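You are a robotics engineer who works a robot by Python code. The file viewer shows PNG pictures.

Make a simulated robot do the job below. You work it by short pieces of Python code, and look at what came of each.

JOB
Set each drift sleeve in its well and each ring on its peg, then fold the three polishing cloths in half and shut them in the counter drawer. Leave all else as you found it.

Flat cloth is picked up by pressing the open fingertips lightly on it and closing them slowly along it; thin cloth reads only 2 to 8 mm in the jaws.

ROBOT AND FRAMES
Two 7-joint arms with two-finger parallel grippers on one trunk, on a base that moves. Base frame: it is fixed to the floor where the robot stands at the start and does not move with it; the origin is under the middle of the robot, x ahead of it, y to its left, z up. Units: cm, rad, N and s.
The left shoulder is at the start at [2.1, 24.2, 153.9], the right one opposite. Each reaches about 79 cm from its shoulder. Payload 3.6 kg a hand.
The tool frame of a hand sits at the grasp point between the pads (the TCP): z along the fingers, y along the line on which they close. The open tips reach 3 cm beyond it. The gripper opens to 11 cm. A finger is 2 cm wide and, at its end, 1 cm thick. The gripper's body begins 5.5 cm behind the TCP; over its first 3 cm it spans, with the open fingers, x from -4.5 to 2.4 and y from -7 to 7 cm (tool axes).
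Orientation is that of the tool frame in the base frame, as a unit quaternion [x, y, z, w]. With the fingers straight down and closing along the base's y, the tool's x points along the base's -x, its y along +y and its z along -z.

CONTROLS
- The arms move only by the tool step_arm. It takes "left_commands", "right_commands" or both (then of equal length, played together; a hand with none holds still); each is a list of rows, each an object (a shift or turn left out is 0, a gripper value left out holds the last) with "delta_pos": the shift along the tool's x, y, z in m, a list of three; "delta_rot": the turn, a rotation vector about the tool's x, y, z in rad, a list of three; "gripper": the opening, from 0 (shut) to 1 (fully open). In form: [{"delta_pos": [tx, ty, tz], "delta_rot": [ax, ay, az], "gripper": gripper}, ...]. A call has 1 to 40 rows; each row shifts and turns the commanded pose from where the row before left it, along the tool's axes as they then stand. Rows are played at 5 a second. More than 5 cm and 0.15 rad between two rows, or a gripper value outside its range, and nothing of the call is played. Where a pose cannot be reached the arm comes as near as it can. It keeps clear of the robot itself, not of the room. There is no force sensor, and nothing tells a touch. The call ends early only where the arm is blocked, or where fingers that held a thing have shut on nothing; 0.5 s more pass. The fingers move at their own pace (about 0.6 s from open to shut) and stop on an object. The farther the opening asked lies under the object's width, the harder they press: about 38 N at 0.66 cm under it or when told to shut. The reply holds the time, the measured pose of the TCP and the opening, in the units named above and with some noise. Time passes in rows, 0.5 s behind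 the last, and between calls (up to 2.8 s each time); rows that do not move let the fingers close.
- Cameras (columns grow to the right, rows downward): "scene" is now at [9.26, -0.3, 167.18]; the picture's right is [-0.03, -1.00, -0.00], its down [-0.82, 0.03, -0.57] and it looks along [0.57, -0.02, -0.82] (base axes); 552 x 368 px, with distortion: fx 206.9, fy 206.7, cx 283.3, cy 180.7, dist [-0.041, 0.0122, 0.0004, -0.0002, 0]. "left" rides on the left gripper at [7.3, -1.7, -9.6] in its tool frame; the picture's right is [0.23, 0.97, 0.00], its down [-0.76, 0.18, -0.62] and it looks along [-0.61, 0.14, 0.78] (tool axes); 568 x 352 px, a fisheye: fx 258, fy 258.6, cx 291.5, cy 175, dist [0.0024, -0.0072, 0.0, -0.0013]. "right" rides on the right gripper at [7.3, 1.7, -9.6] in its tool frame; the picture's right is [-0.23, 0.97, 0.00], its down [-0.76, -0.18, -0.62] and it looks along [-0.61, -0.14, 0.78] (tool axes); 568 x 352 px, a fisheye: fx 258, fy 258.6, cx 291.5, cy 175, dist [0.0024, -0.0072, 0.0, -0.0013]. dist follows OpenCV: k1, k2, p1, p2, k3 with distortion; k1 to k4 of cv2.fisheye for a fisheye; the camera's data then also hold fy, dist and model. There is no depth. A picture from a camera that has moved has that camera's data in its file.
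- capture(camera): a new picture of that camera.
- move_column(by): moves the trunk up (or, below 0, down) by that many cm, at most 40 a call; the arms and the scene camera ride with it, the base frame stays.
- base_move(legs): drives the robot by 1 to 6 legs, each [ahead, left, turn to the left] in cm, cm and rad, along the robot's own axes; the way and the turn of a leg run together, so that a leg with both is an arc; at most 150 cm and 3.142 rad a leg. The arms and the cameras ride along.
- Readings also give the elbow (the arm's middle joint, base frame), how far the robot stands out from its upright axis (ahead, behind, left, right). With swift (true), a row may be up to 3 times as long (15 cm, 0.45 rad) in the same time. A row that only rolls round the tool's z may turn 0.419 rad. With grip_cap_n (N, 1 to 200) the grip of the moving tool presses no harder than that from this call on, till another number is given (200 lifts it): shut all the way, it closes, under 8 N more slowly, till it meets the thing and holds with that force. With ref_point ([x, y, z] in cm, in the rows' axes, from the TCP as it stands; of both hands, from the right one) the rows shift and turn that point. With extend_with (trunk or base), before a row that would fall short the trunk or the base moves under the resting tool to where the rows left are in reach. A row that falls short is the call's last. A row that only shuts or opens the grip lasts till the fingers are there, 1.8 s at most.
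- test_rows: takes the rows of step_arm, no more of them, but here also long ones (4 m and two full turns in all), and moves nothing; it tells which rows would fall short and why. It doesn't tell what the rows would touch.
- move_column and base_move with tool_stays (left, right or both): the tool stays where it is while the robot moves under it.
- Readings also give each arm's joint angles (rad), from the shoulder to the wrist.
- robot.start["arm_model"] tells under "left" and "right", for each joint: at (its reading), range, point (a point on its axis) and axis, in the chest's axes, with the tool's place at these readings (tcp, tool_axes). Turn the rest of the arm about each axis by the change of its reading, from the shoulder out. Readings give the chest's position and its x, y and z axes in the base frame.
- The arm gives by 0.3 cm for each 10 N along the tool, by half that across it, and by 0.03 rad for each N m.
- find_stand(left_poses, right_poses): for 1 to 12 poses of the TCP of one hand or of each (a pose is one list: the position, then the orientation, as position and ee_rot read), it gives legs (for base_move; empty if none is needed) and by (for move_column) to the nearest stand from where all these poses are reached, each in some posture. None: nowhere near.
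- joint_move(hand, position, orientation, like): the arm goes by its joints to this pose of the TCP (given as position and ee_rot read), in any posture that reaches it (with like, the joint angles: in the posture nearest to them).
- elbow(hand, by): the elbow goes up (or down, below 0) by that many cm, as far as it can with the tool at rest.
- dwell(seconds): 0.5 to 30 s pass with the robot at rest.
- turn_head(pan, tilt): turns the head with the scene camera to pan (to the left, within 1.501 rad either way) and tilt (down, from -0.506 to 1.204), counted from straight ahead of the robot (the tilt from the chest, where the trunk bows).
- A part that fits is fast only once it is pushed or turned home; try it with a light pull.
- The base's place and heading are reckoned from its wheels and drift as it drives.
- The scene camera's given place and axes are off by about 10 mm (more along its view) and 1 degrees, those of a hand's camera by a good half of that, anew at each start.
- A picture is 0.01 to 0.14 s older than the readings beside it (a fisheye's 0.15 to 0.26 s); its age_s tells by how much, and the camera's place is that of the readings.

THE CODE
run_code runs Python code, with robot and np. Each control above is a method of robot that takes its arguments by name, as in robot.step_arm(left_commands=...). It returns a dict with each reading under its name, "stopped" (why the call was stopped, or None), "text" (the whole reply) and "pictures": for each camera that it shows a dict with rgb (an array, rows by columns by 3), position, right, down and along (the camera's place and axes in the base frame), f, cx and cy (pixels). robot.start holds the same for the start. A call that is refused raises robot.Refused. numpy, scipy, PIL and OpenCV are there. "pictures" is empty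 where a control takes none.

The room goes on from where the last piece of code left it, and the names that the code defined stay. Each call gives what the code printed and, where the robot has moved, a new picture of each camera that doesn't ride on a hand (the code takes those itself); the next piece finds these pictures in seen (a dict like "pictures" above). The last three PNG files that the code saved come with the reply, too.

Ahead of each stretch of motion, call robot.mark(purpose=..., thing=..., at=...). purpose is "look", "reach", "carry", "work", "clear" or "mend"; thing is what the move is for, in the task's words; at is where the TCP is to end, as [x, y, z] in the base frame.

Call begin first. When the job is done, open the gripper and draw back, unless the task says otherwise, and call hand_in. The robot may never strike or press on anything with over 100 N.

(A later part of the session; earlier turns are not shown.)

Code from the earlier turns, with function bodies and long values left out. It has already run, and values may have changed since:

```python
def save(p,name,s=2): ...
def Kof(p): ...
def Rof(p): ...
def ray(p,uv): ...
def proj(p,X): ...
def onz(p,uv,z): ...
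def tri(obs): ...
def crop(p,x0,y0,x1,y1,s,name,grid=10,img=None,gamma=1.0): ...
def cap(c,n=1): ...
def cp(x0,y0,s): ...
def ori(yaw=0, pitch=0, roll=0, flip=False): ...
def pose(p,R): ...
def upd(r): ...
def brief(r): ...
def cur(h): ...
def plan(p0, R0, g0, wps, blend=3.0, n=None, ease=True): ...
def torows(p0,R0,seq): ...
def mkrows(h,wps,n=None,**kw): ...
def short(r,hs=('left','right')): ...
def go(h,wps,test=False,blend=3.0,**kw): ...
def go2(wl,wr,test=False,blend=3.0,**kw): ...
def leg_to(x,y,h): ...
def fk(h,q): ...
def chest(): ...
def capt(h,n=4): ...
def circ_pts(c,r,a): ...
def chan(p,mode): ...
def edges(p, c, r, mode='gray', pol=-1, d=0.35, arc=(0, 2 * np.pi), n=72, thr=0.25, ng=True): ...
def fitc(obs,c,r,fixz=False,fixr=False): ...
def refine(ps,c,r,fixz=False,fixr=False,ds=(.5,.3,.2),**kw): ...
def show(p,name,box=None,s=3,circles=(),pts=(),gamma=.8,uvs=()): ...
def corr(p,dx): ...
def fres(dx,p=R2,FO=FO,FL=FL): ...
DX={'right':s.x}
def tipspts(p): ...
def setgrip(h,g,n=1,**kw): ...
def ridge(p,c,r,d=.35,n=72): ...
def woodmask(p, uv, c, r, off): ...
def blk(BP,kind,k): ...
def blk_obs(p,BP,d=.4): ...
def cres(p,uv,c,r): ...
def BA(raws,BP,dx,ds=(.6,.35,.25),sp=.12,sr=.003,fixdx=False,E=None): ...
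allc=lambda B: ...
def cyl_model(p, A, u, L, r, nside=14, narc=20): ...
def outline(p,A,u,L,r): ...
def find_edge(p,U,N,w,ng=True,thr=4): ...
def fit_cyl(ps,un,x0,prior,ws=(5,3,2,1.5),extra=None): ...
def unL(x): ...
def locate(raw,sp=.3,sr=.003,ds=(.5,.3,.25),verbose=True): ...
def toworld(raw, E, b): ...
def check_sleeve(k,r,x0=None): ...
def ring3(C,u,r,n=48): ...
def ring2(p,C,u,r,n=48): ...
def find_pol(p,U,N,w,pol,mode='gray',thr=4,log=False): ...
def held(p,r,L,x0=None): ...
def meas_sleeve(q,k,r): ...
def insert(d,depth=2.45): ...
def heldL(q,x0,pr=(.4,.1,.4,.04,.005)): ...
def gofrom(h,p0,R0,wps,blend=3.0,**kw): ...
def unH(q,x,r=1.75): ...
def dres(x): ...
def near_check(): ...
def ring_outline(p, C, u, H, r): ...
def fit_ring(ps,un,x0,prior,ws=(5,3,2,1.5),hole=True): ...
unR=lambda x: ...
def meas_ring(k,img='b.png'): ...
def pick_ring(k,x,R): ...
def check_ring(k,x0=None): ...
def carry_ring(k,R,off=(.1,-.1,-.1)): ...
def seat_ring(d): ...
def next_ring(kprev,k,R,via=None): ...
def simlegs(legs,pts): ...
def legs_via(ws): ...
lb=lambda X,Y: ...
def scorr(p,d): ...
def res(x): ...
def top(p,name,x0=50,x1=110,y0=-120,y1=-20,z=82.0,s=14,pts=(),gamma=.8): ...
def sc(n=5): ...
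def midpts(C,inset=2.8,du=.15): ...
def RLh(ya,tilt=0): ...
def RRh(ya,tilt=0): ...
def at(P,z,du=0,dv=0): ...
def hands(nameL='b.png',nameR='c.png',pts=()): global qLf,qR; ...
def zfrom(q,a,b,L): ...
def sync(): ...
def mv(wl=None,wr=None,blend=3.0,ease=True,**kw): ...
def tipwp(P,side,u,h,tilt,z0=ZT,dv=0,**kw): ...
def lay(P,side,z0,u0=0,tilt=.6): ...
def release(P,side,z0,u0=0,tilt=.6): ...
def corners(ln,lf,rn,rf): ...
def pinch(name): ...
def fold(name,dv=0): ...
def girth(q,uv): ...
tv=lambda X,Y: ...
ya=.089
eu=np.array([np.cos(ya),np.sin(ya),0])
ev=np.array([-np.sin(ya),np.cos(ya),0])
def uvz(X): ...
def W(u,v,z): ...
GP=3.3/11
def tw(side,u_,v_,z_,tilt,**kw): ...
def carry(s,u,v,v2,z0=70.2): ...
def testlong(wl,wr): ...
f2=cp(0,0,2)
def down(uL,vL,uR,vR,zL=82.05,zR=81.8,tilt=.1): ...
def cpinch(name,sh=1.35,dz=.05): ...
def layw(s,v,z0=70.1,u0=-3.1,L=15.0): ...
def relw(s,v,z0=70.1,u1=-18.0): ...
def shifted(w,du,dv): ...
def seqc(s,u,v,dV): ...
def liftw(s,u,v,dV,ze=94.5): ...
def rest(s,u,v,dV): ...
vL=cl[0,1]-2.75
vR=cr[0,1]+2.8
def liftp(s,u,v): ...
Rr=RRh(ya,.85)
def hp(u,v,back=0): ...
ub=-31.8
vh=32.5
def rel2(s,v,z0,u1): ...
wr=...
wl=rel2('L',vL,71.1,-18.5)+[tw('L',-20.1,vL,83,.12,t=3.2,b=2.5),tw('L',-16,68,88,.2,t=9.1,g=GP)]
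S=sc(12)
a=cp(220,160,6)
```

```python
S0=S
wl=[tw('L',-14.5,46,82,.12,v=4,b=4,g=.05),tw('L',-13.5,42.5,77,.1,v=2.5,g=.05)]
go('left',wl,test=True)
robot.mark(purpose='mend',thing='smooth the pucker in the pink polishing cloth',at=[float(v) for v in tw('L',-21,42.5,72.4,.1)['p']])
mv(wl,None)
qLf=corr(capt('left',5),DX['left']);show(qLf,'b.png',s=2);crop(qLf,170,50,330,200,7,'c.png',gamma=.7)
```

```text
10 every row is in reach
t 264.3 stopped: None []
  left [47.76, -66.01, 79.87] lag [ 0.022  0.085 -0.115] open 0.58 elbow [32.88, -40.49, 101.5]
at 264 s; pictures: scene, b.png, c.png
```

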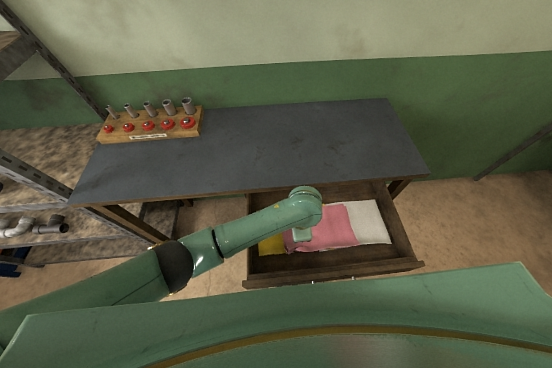

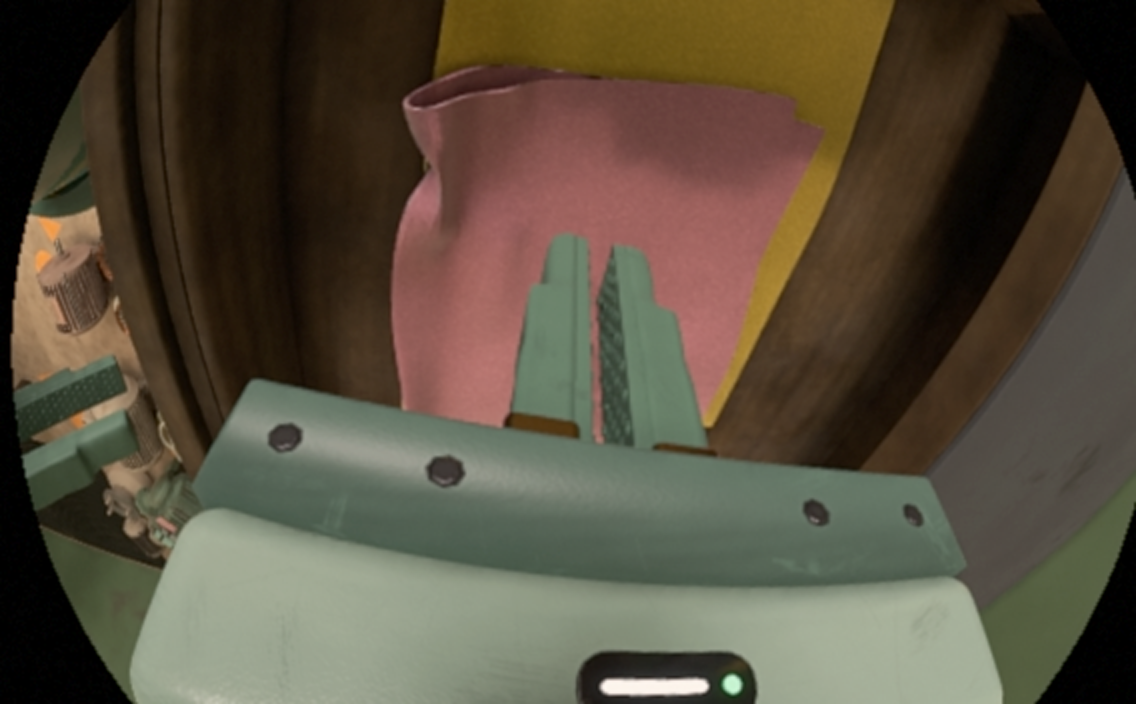

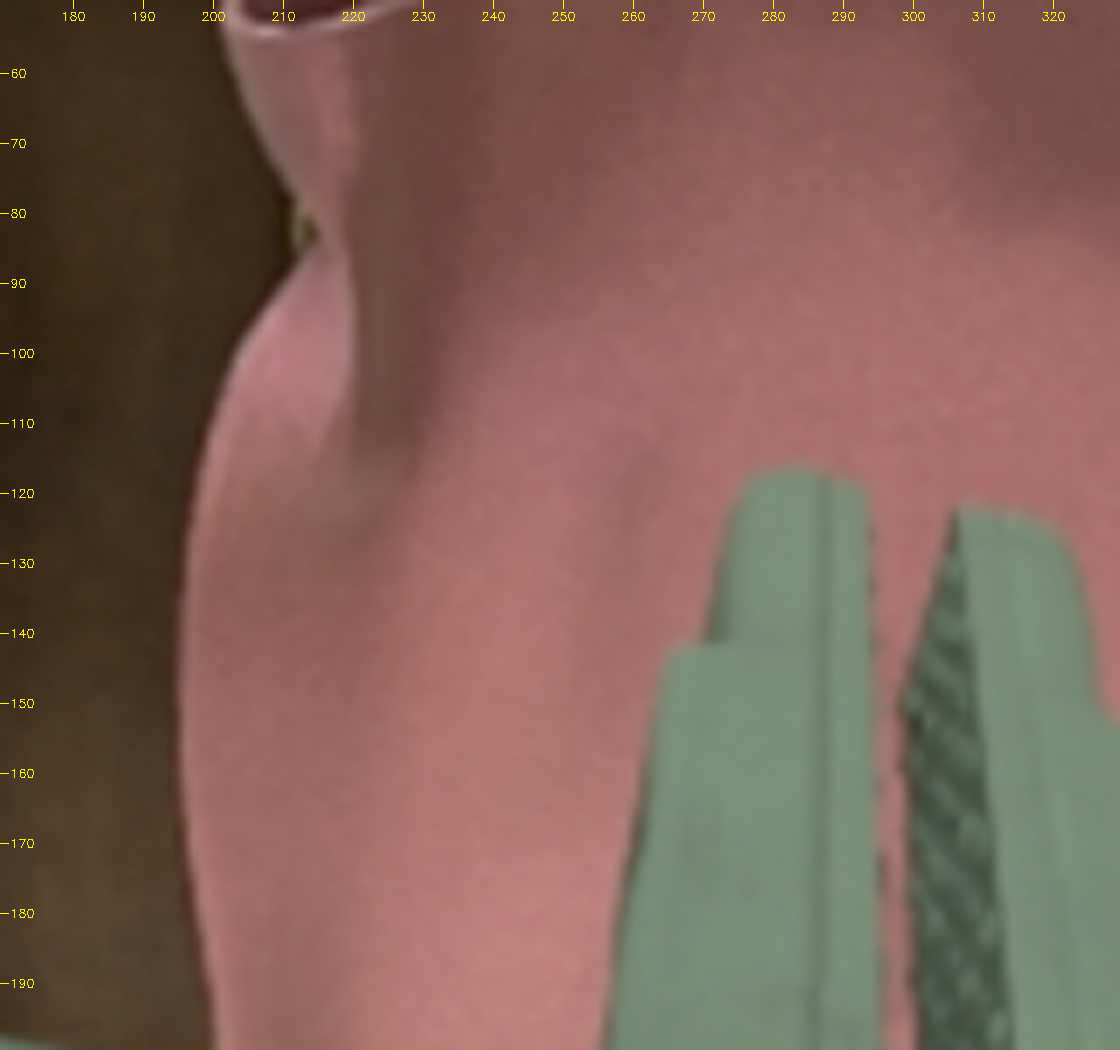

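```python
a=cp(268,196,13)
for nm,s_,r_ in(('crease corner',(270,765),(404,106)),('notch',(352,692),(430,168)),('ridge',(440,655),(441,205)),('bottom corner',(113,272),(796,98)),('top corner',(143,203),(823,128))):
    X,e=tri([(S0,a(*s_)),(qLf,f2(*r_))]);print(nm,uvz(X),e)
for z in(72,73,74): print(z,uvz(onz(qLf,[f2(404,106),f2(430,168),f2(441,205),f2(393,300)],z)).tolist())
```

```text
crease corner [[-19.94  45.69  73.07]] [0.11, 0.11]
notch [[-18.68  43.71  73.74]] [0.09, 0.09]
ridge [[-18.04  41.62  72.62]] [0.51, 0.51]
bottom corner [[-5.91 48.53 70.9 ]] [0.02, 0.02]
top corner [[-3.25 47.56 69.41]] [0.03, 0.03]
72 [[-20.11, 45.33, 72.0], [-18.96, 43.15, 72.0], [-18.43, 41.75, 72.0], [-20.14, 37.29, 72.0]]
73 [[-19.91, 45.57, 73.0], [-18.83, 43.52, 73.0], [-18.33, 42.2, 73.0], [-19.94, 38.0, 73.0]]
74 [[-19.71, 45.82, 74.0], [-18.7, 43.88, 74.0], [-18.23, 42.65, 74.0], [-19.74, 38.7, 74.0]]
at 264 s; pictures: none, as the robot has not moved
```

```python
wl=[tw('L',-14.3,42.8,71.9,.1,v=2,b=1.2),tw('L',-21.2,42.8,71.8,.08,v=1.2,b=.8),tw('L',-20.6,42.8,76,.08,v=1.8,b=1.5),tw('L',-19.5,43.5,83,.1,v=3.2,b=3),tw('L',-16,66,88,.2,v=4,g=GP)]
go('left',wl,test=True)
mv(wl,None)
S=sc(12)
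crop(S,268,196,368,262,13,'a.png',gamma=.8)
top(S,'b.png',38,66,-100,-48,z=71.6,s=24)
```

```text
20 every row is in reach
t 269.0 stopped: None []
  left [42.82, -42.91, 90.96] lag [-0.043  0.026  0.02 ] open 3.42 elbow [23.81, -19.41, 104.53]
at 269 s; pictures: scene, a.png, b.png
```

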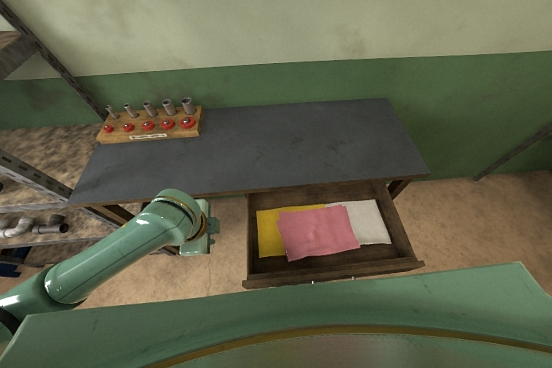

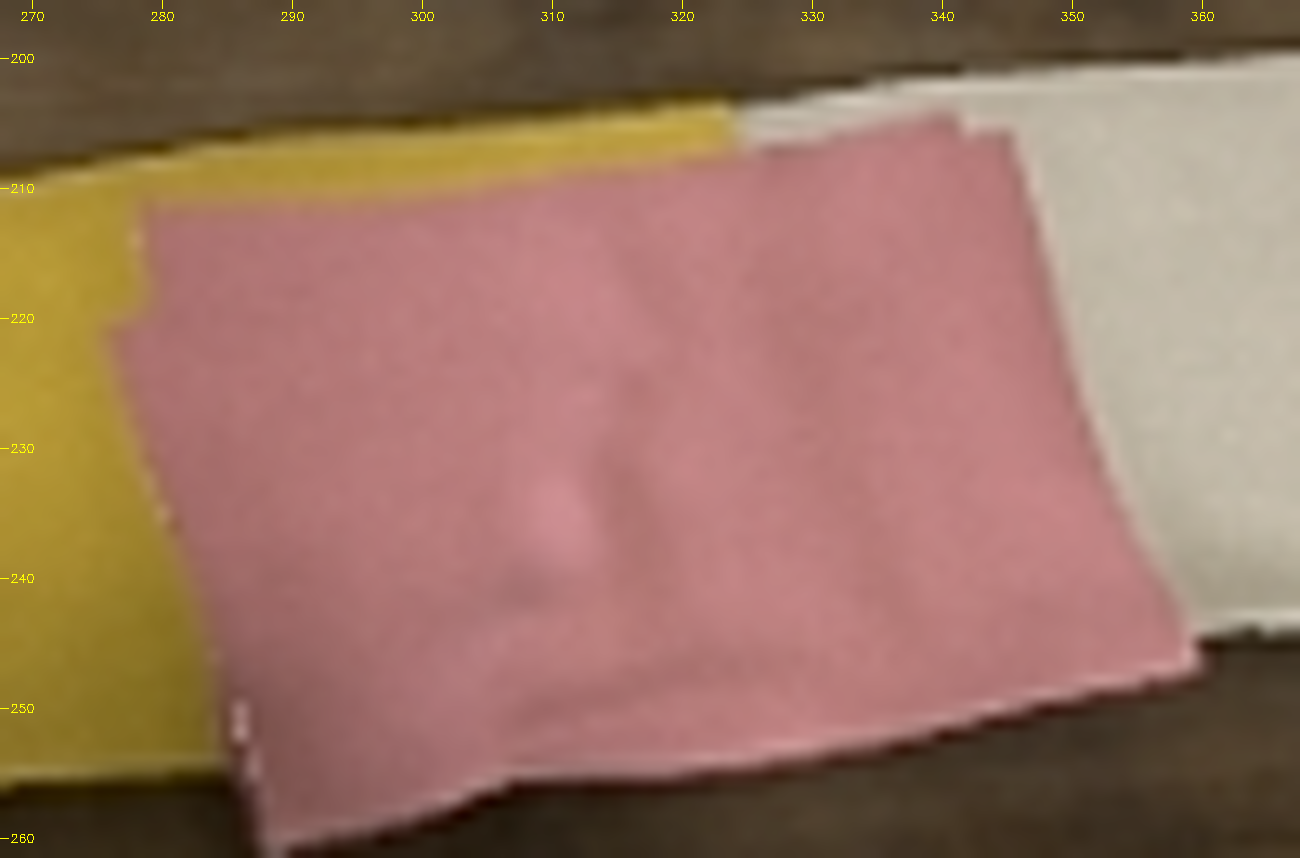

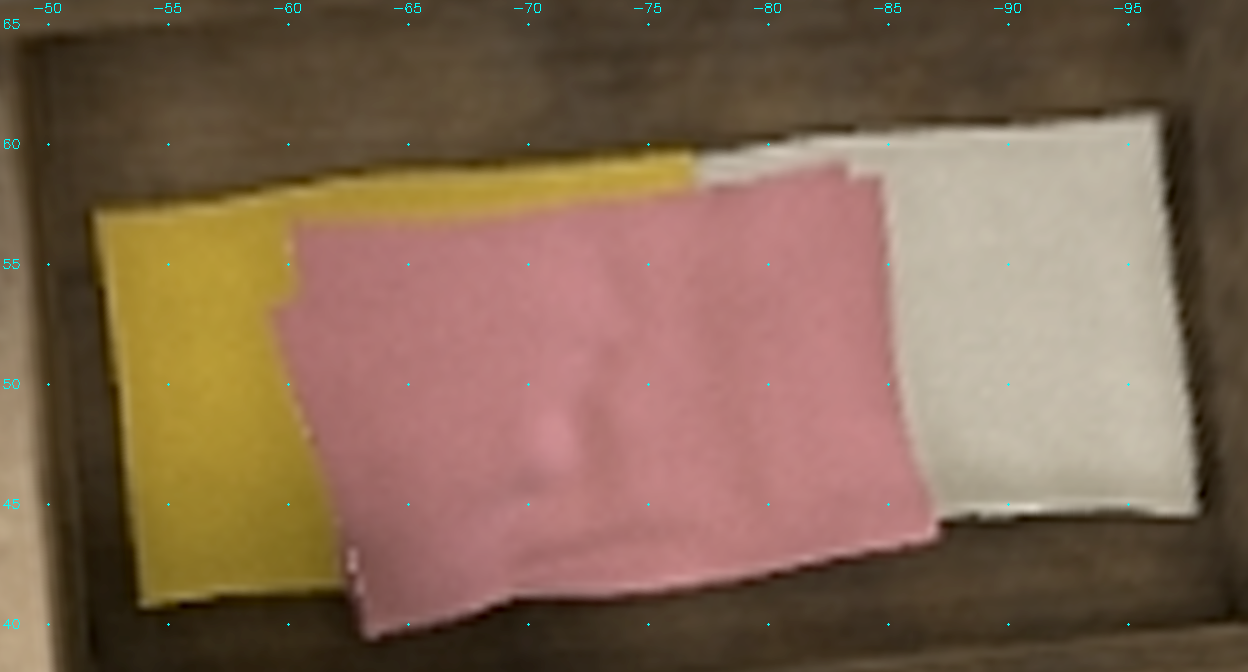

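```python
qLf=corr(capt('left',10),DX['left']);show(qLf,'b.png',s=2)
u=proj(qLf,W(-6,48,71.2))[0];print(u)
x0,y0=int(u[0])-55,int(u[1])-30
im=qLf['rgb'].astype(float)
crop(qLf,x0,y0,x0+90,y0+60,14,'c.png',gamma=.8)
g=S['rgb'].astype(np.float32);g=np.clip((g-g[215:245,285:340].mean((0,1)))*4+128,0,255).astype(np.uint8)
crop(S,268,196,368,262,13,'a.png',img=g)
```

```text
[307.848 182.945]
at 269 s; pictures: b.png, c.png, a.png
```

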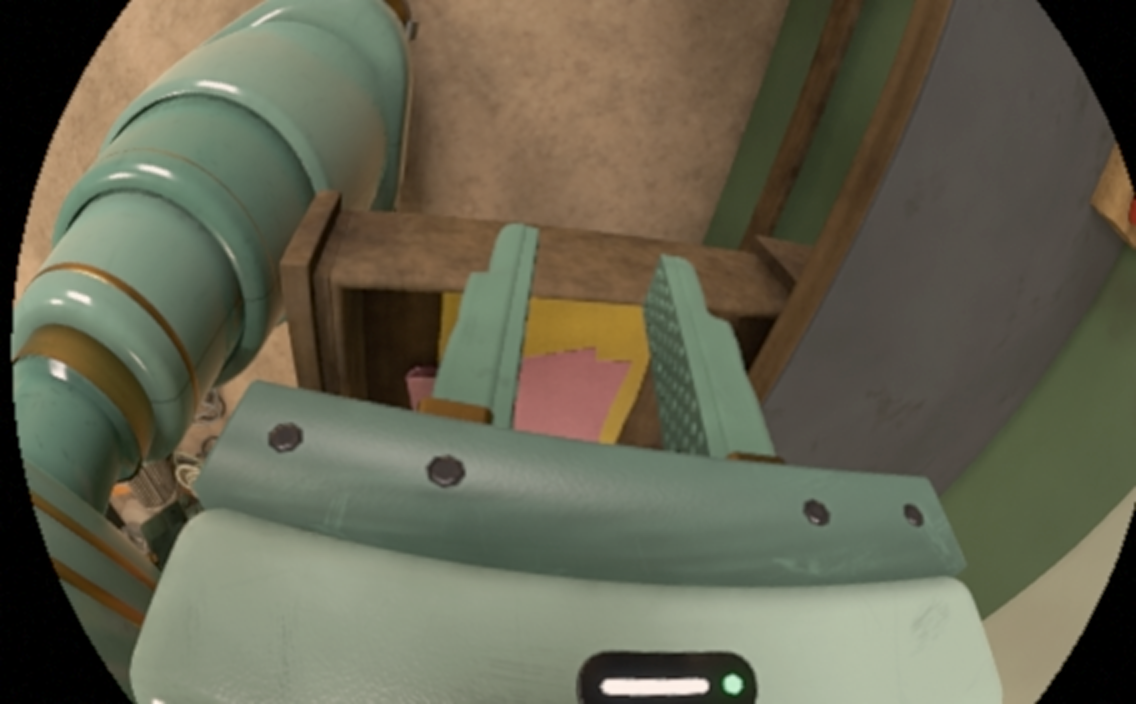

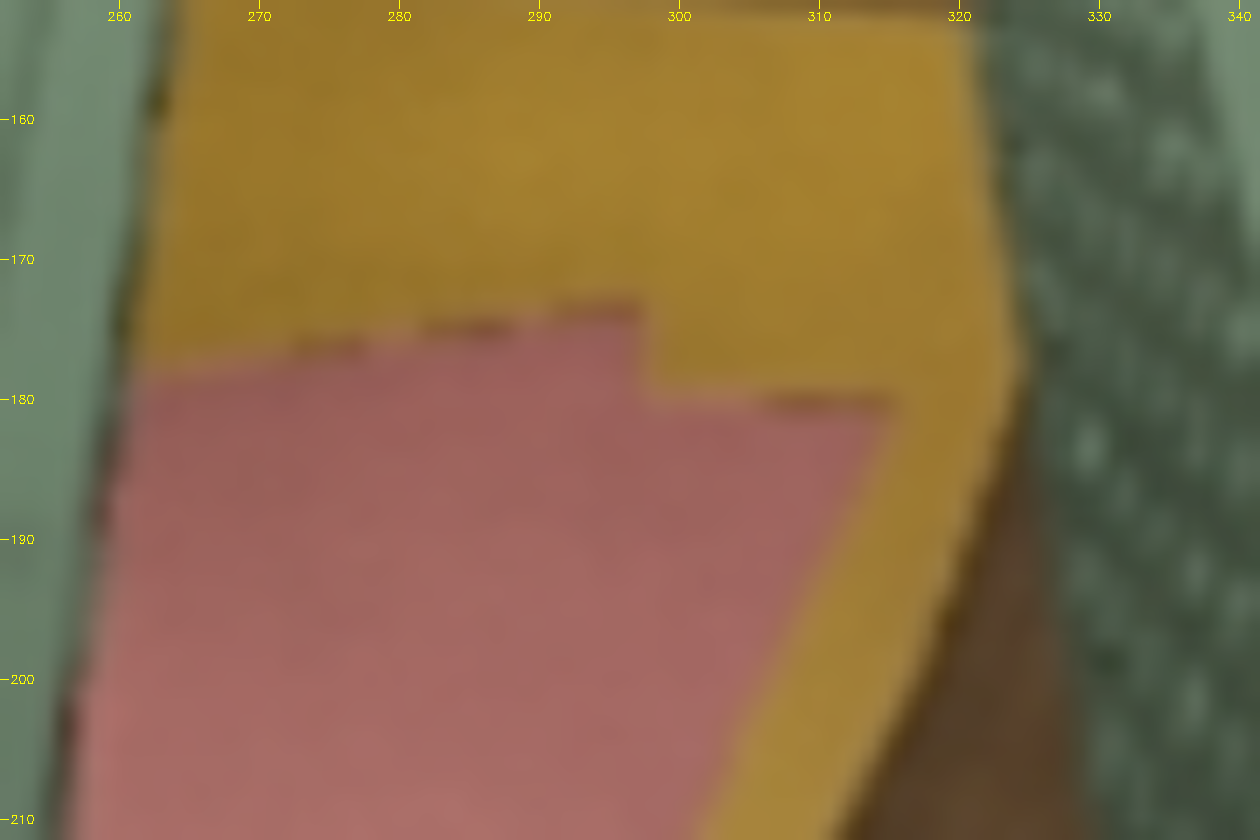

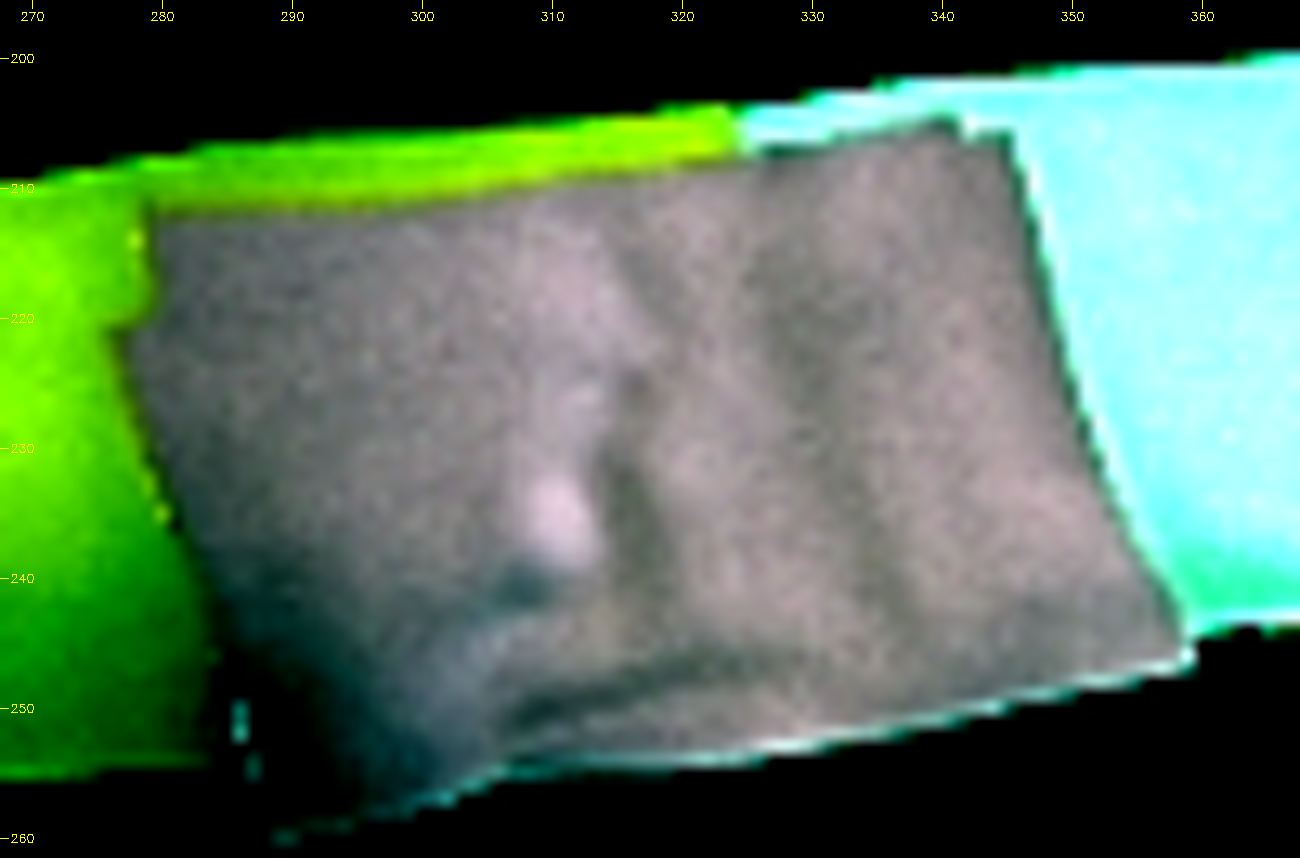

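```python
crop(qLf,190,160,270,215,15,'c.png',gamma=.7)
a=cp(268,196,13);b=cp(x0,y0,14)
for nm,s_,r_ in(('near corner',(105,328),b(645,300)),('far corner',(142,203),b(895,400)),('crease corner',(272,858),f2(406,373))):
    X,e=tri([(S,a(*s_)),(qLf,r_)]);print(nm,uvz(X),e,uvz(onz(S,[a(*s_)],71.1)),uvz(onz(qLf,[r_],71.1)))
print('right',uvz(onz(S,[a(955,113),a(1012,132),a(1203,667)],71.1)))
```

```text
near corner [[-7.43 48.9  70.  ]] [0.25, 0.25] [[-7.59 48.91 71.1 ]] [[-8.16 49.84 71.1 ]]
far corner [[-3.86 47.54 69.95]] [0.33, 0.33] [[-4.01 47.58 71.1 ]] [[-4.84 48.58 71.1 ]]
crease corner [[-22.06  46.    70.8 ]] [0.34, 0.34] [[-21.78  45.91  71.1 ]] [[-22.35  46.43  71.1 ]]
right [[ -3.62  24.25  71.1 ]
 [ -4.37  22.78  71.1 ]
 [-19.64  21.73  71.1 ]]
at 269 s; pictures: c.png
```

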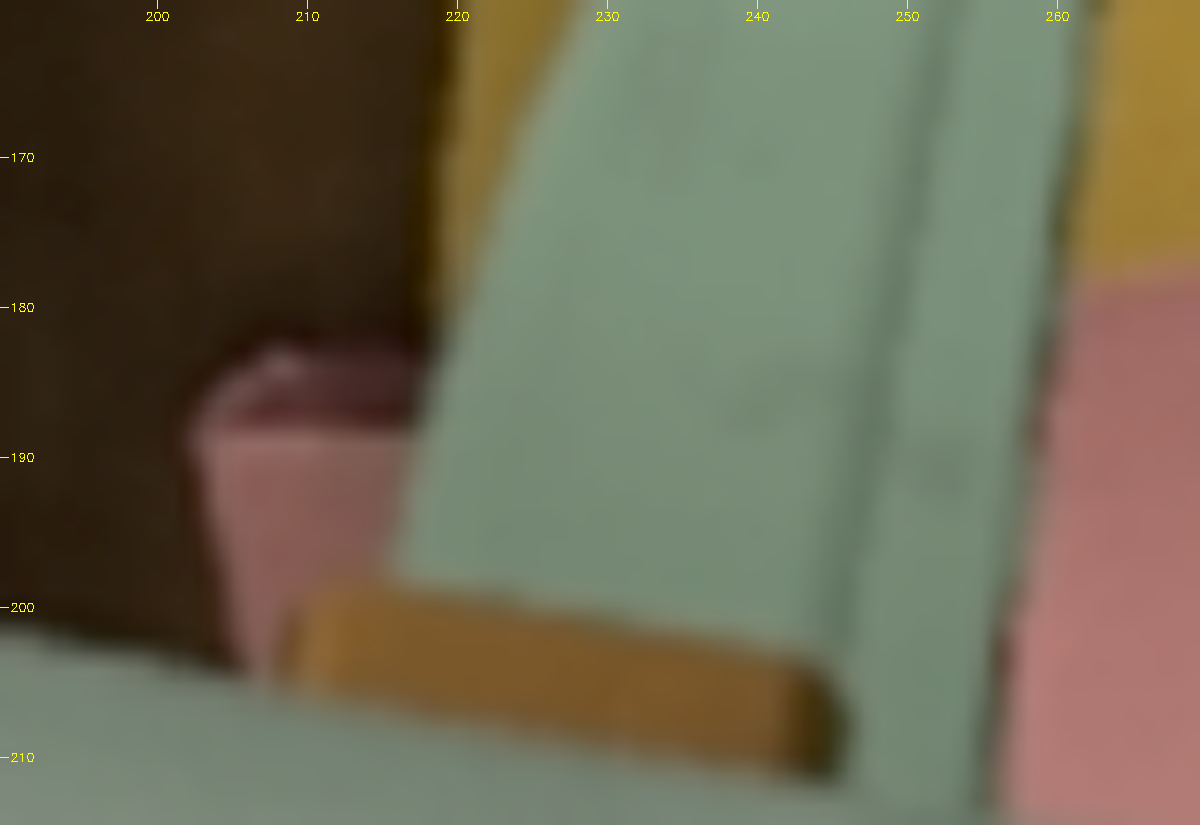

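```python
wl=[tw('L',-12,49,82,.25,v=4,b=4,g=.04),tw('L',-10.3,46,73.6,.25,v=2.6,g=.04)]
go('left',wl,test=True)
robot.mark(purpose='mend',thing='even the corners of the pink polishing cloth',at=[float(v) for v in tw('L',-6.8,44.8,71.5,.25)['p']])
mv(wl,None)
qLf=corr(capt('left',8),DX['left']);show(qLf,'b.png',s=2);crop(qLf,250,50,430,190,7,'c.png',gamma=.7)
```

```text
10 every row is in reach
t 271.4 stopped: None []
  left [50.16, -62.31, 76.42] lag [-0.013  0.054 -0.087] open 0.54 elbow [31.49, -38.2, 100.72]
at 271 s; pictures: scene, b.png, c.png
```

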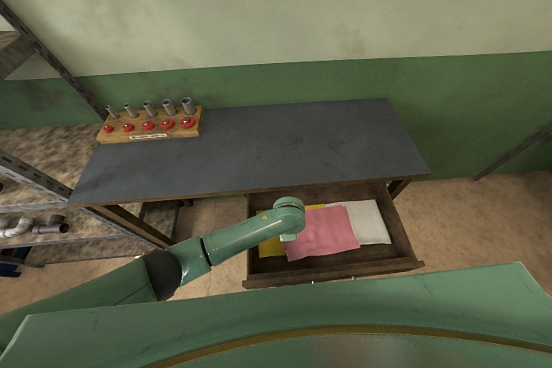

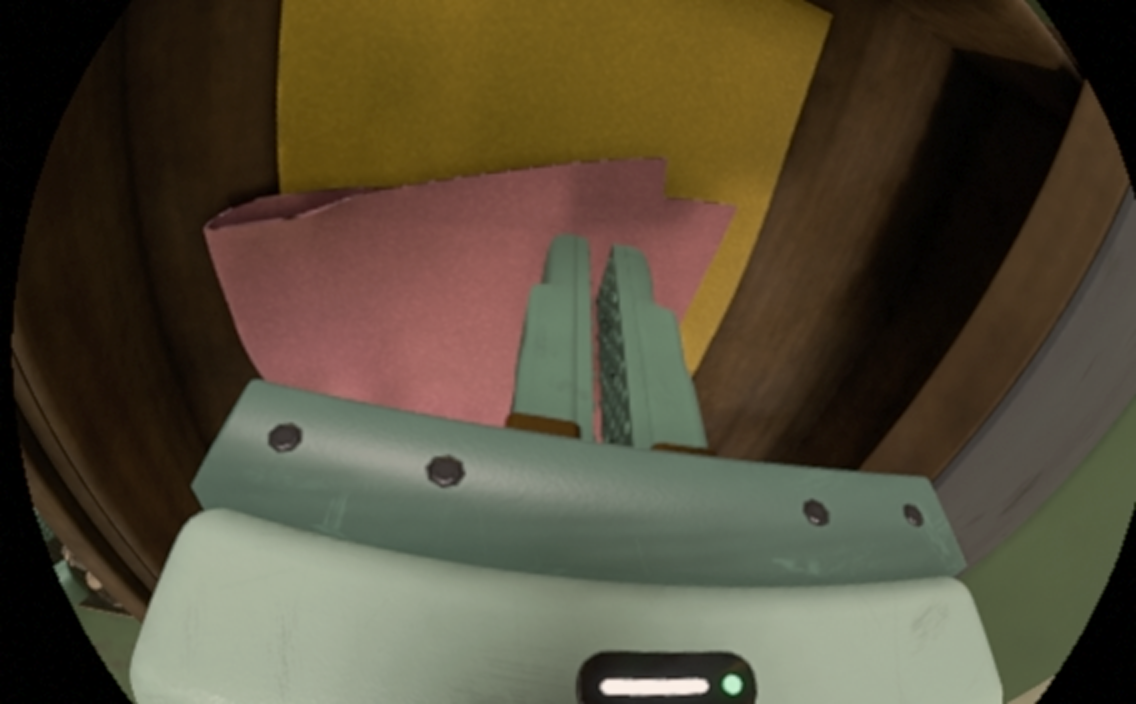

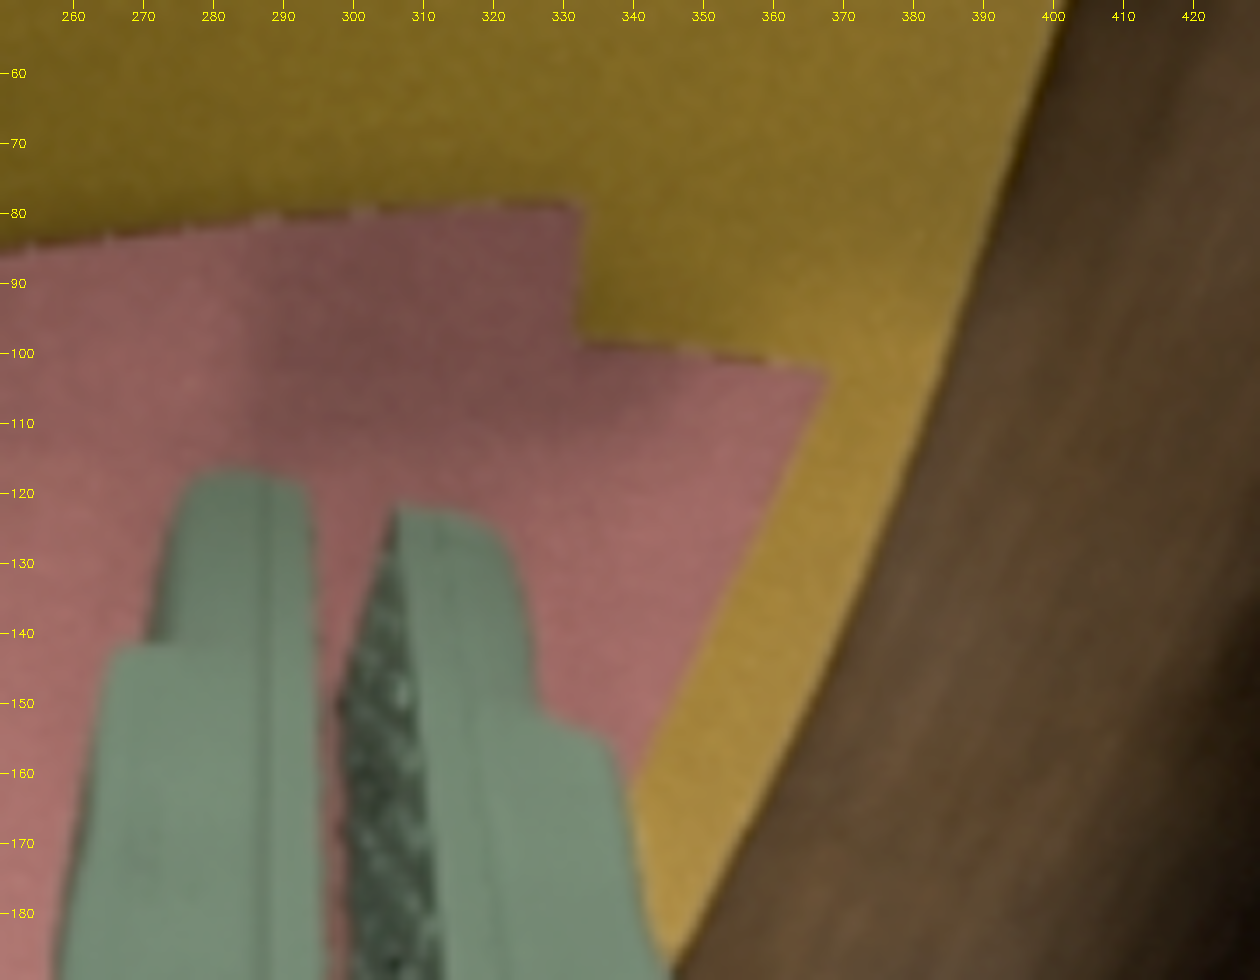

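```python
b=cp(250,50,7)
for nm,s_,r_ in(('top corner',(105,328),b(585,201)),('bottom corner',(142,203),b(829,372)),('crease corner',(272,858),f2(205,230))):
    X,e=tri([(S,a(*s_)),(qLf,r_)]);print(nm,uvz(X),e,[uvz(onz(qLf,[r_],z)).tolist() for z in(70.5,71)])
print('yellow corner',[uvz(onz(qLf,[f2(833,14)],z)).tolist() for z in(70.3,70.7)])
p,R=cur('left');print('tip',uvz(p+3*R[:,2]))
```

```text
top corner [[-7.34 48.88 70.31]] [0.06, 0.06] [[[-7.51, 48.92, 70.5]], [[-7.77, 49.06, 71.0]]]
bottom corner [[-3.62 47.49 69.99]] [0.12, 0.12] [[[-4.11, 47.62, 70.5]], [[-4.49, 47.8, 71.0]]]
crease corner [[-21.94  45.99  71.76]] [0.06, 0.06] [[[-22.57, 45.4, 70.5]], [[-22.33, 45.66, 71.0]]]
yellow corner [[[-2.82, 55.71, 70.3]], [[-3.15, 55.64, 70.7]]]
tip [[-10.29  46.08  73.52]]
at 271 s; pictures: none, as the robot has not moved
```

```python
mv([tw('L',-10.2,46.2,71.6,.25,v=1.5,b=0),tw('L',-10.2,46.2,70.95,.25,v=.6)],None)
qLf=corr(capt('left',4),DX['left']);show(qLf,'b.png',s=2)
```

```text
t 272.3 stopped: None []
  left [50.26, -62.11, 74.12] lag [0.005 0.045 0.263] open 0.51 elbow [31.49, -38.7, 100.69]
at 272 s; pictures: scene, b.png
```

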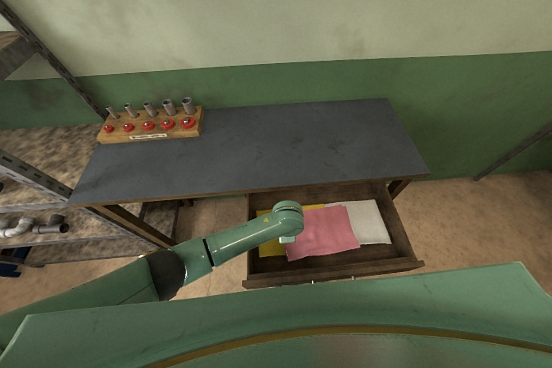

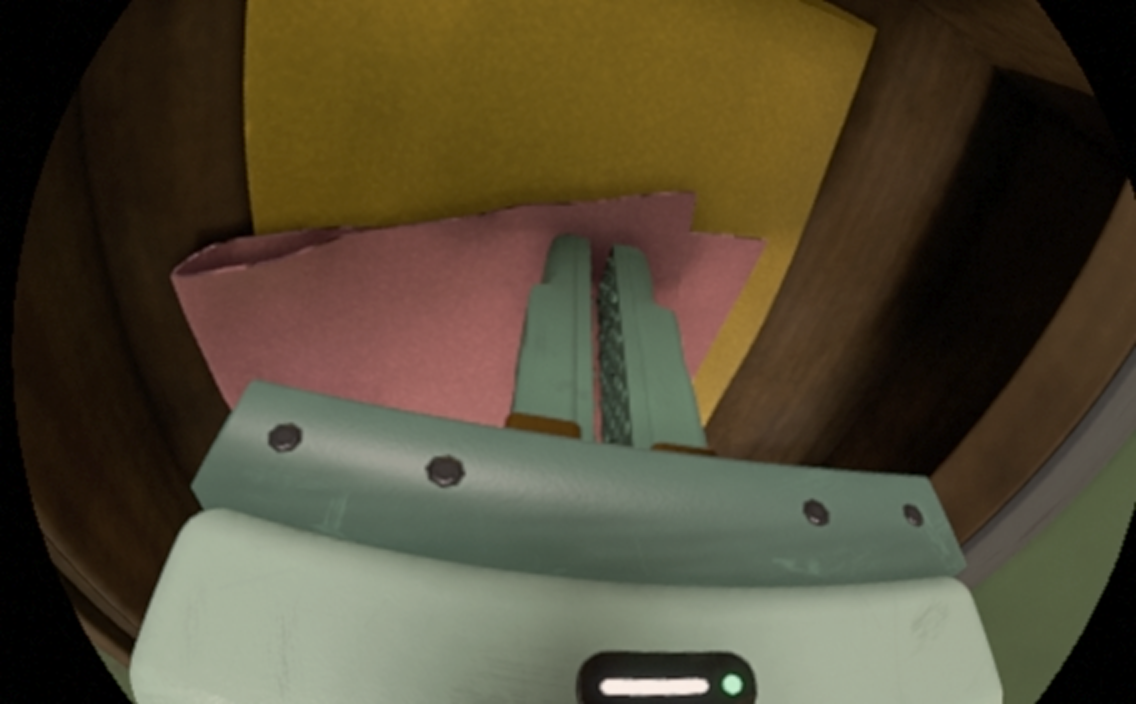

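```python
q0=qLf
mv([tw('L',-10.2,46.2,71.25,.25,t=1,b=0),tw('L',-8.5,45.6,71.25,.25,t=4)],None,ease=False)
qLf=corr(capt('left',4),DX['left']);show(qLf,'b.png',s=2)
top(q0,'a.png',36,62,-72,-48,z=70.6,s=30);top(qLf,'c.png',36,62,-72,-48,z=70.6,s=30)
```

```text
t 273.8 stopped: None []
  left [51.93, -62.55, 74.14] lag [-0.071  0.052 -0.017] open 0.54 elbow [32.51, -39.72, 101.3]
at 274 s; pictures: scene, b.png, a.png, c.png
```

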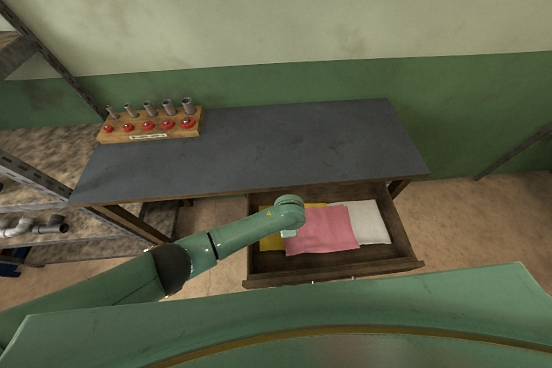

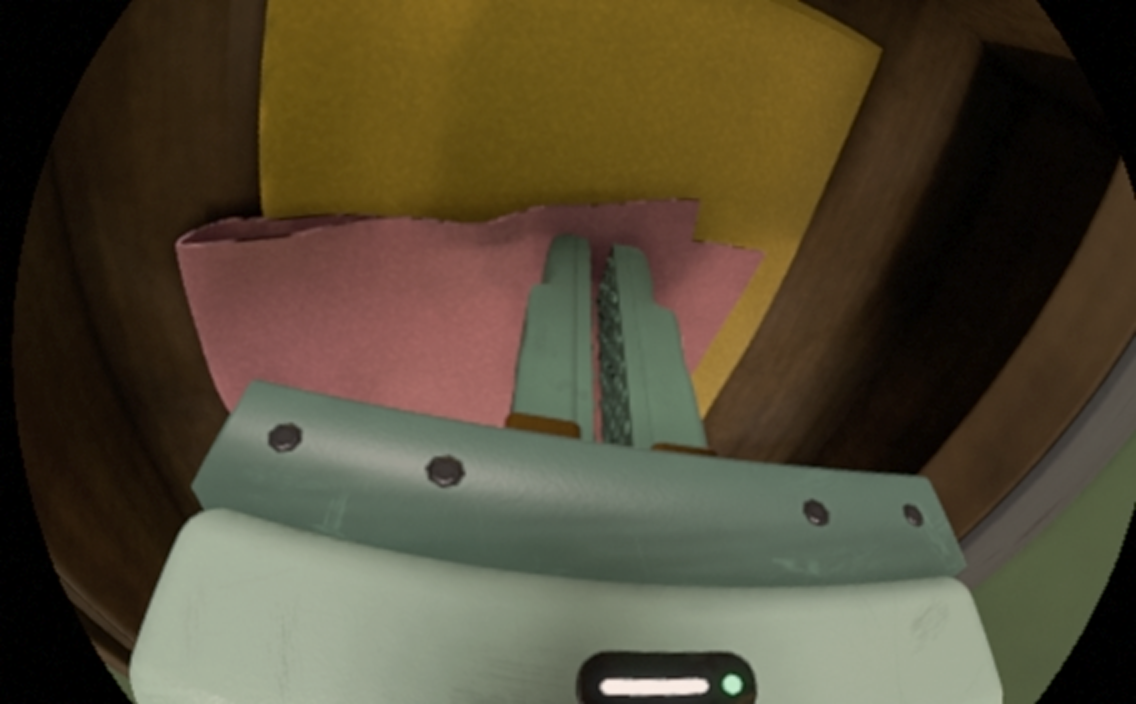

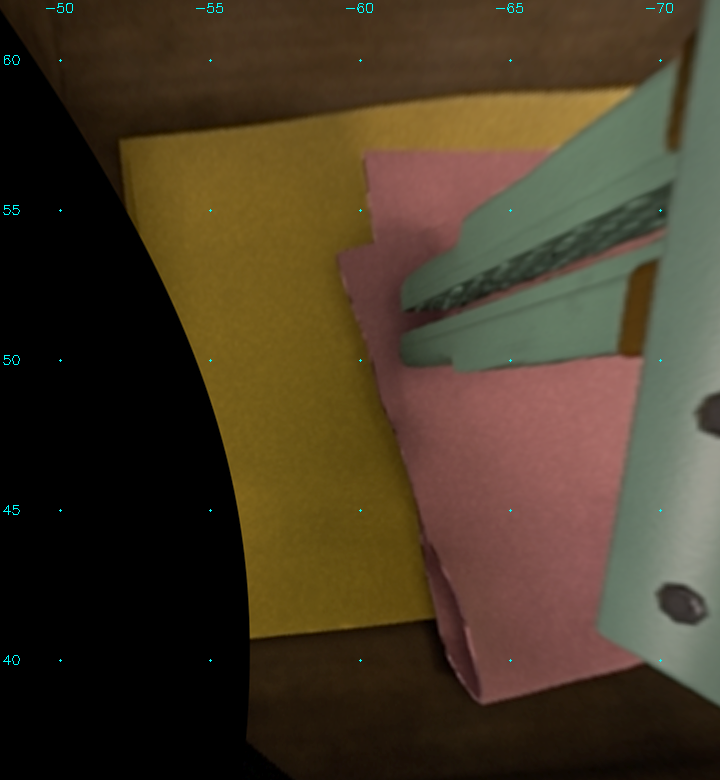

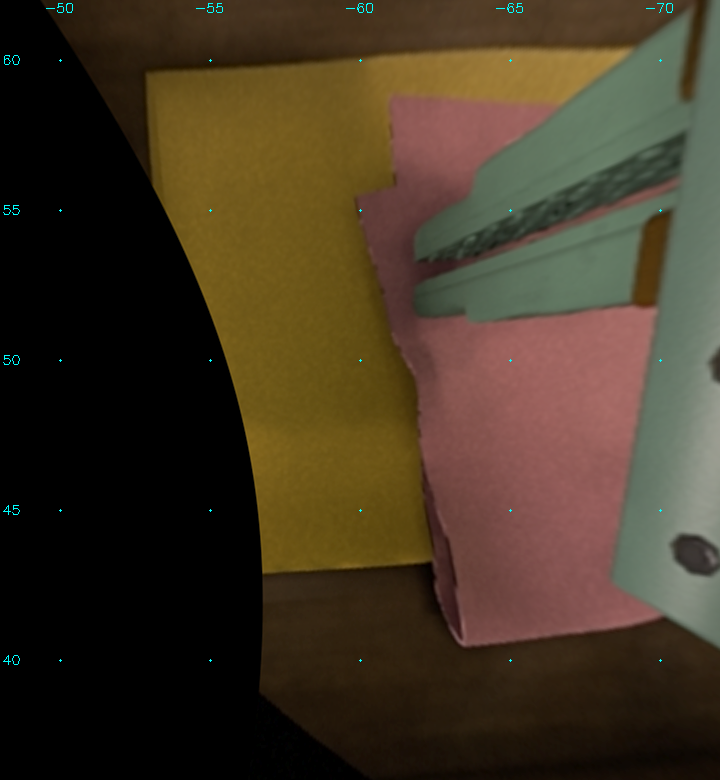

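```python
print(uvz(onz(qLf,[f2(699,199),f2(697,240),f2(764,252),f2(600,205),f2(480,221),f2(380,215),f2(262,217),f2(177,243)],70.6)))
wl=[tw('L',-8.5,45.6,72.8,.22,v=1.2,b=.8),tw('L',-10.4,47.6,73.0,.06,t=2.5,g=7/11,b=.8),tw('L',-10.8,47.9,71.7,.028,v=1)]
go('left',wl,test=True)
mv(wl,None)
def dtilt():
    p,R=cur('left');return float(np.arctan2(R[:,2]@eu,-R[2,2])),float(np.arctan2(R[:,2]@ev,-R[2,2])),uvz(p+3*R[:,2])[0]
print(dtilt())
qLf=corr(capt('left',4),DX['left']);show(qLf,'b.png',s=2);top(qLf,'c.png',36,62,-72,-48,z=70.6,s=30,pts=[W(-6.8,46.9,70.6),W(-6.8,48.9,70.6),W(-14.8,46.9,70.6),W(-14.8,48.9,70.6)])
```

```text
[[ -5.59  48.09  70.6 ]
 [ -5.15  46.73  70.6 ]
 [ -2.38  46.64  70.6 ]
 [ -8.61  47.46  70.6 ]
 [-11.88  46.65  70.6 ]
 [-14.6   46.68  70.6 ]
 [-17.92  46.58  70.6 ]
 [-20.74  45.84  70.6 ]]
7 every row is in reach
t 275.6 stopped: None []
  left [50.2, -60.41, 74.61] lag [ 0.038  0.047 -0.089] open 7.04 elbow [32.61, -38.4, 101.3]
(0.02715259805222807, 0.005870554472859671, array([-10.76,  47.96,  71.61]))
at 276 s; pictures: scene, b.png, c.png
```

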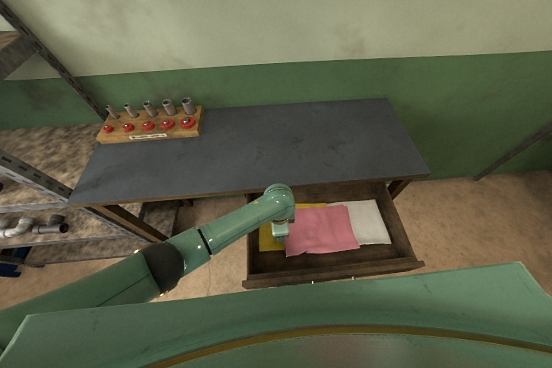

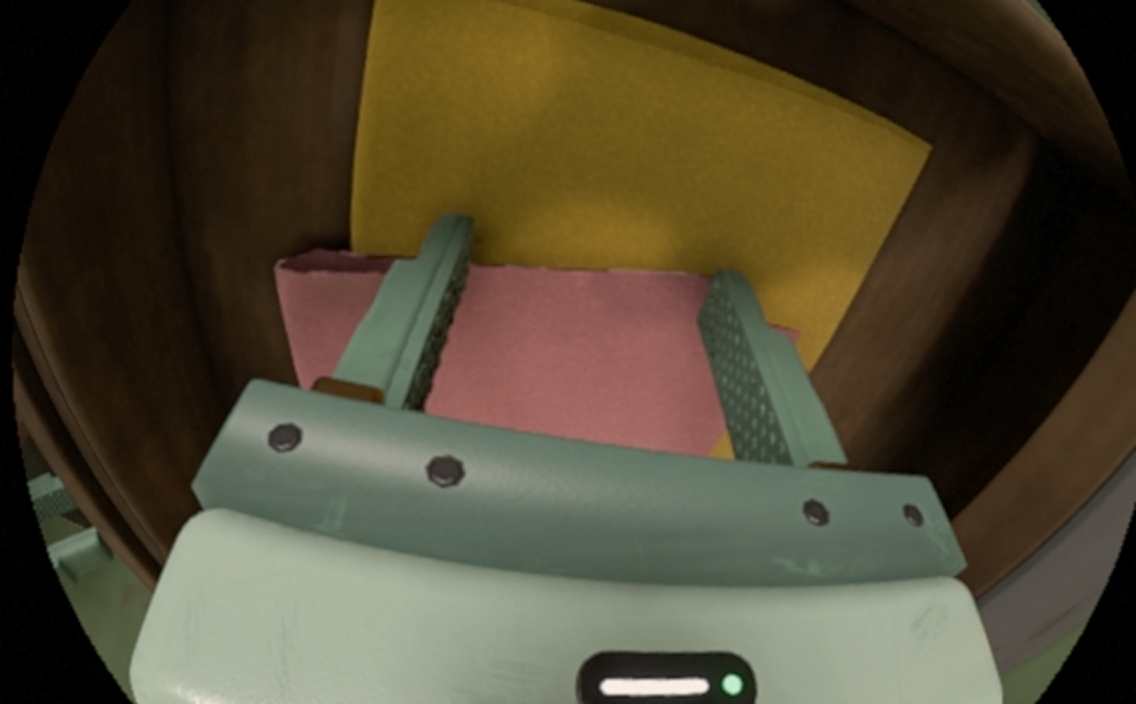

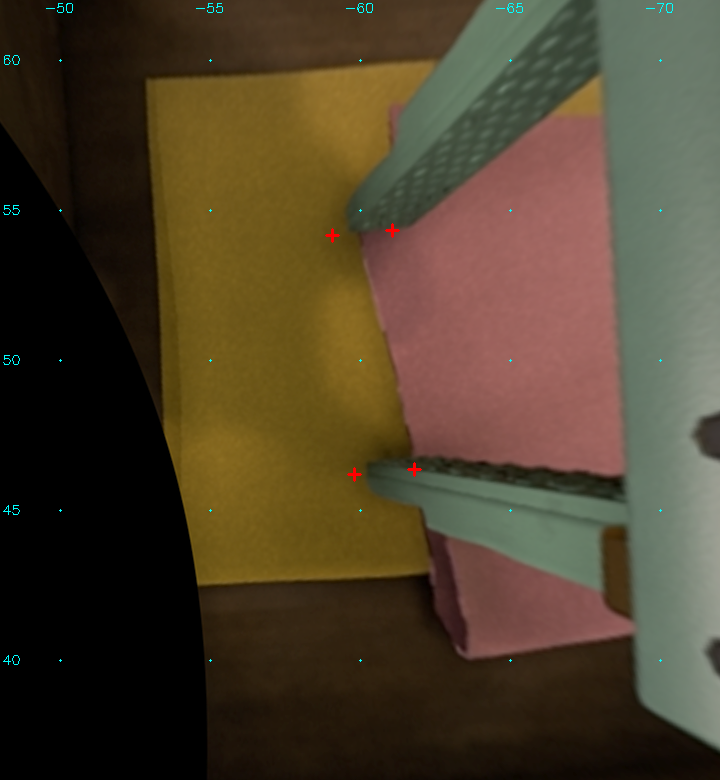

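```python
yw=ya-.05;dW=np.array([np.cos(yw),np.sin(yw),0])
def sp(c,z,tilt,**kw):
    R=RLh(yw,tilt);return dict(p=np.array([c[0],c[1],z])-3*R[:,2],R=R,**kw)
c0=W(-10.85,48.2,0)
mv([sp(c0,71.0,.028,v=.7,b=0),sp(c0,70.5,.028,v=.4)],None)
print(dtilt())
qLf=corr(capt('left',4),DX['left']);show(qLf,'b.png',s=2)
```

```text
t 276.5 stopped: None []
  left [50.14, -60.14, 73.84] lag [0.055 0.018 0.341] open 7.04 elbow [32.7, -38.52, 101.39]
(0.018628052167948928, 0.0029876422738224374, array([-10.82,  48.23,  70.84]))
at 277 s; pictures: scene, b.png
```

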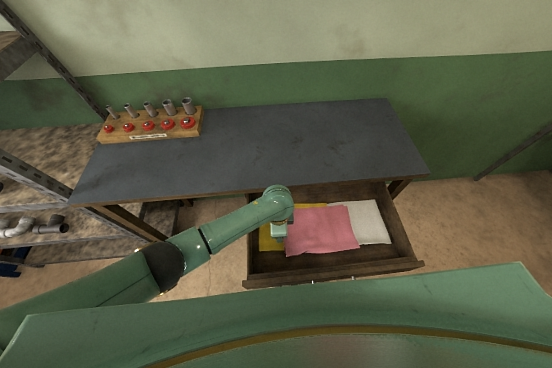

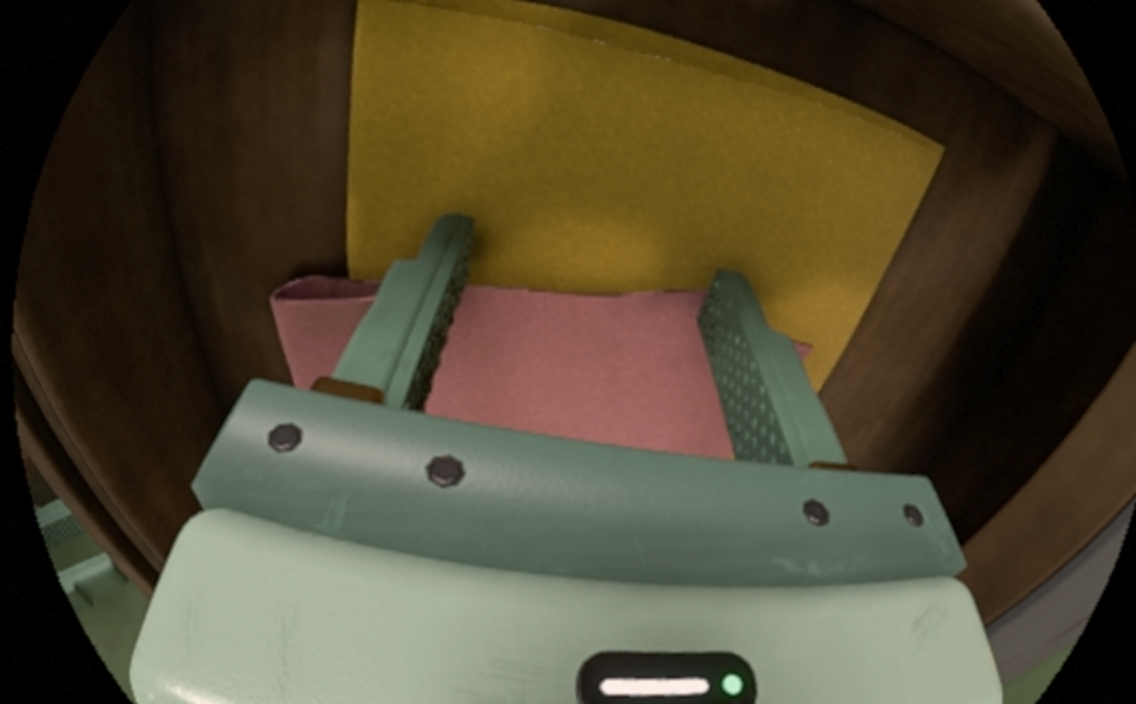

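```python
q0=qLf
mv([sp(c0,70.52,.012,t=1,b=0),sp(c0+.9*dW,70.52,.010,t=3,g=8.8/11)],None,ease=False)
print(dtilt())
qLf=corr(capt('left',4),DX['left']);show(qLf,'b.png',s=2)
top(q0,'a.png',36,62,-72,-48,z=70.6,s=30);top(qLf,'c.png',36,62,-72,-48,z=70.6,s=30)
```

```text
t 277.8 stopped: None []
  left [50.98, -60.18, 73.79] lag [-0.058 -0.059  0.27 ] open 8.74 elbow [33.29, -39.01, 101.7]
(0.008660112332798856, 0.0022348798638966473, array([-10.02,  48.11,  70.79]))
at 278 s; pictures: scene, b.png, a.png, c.png
```

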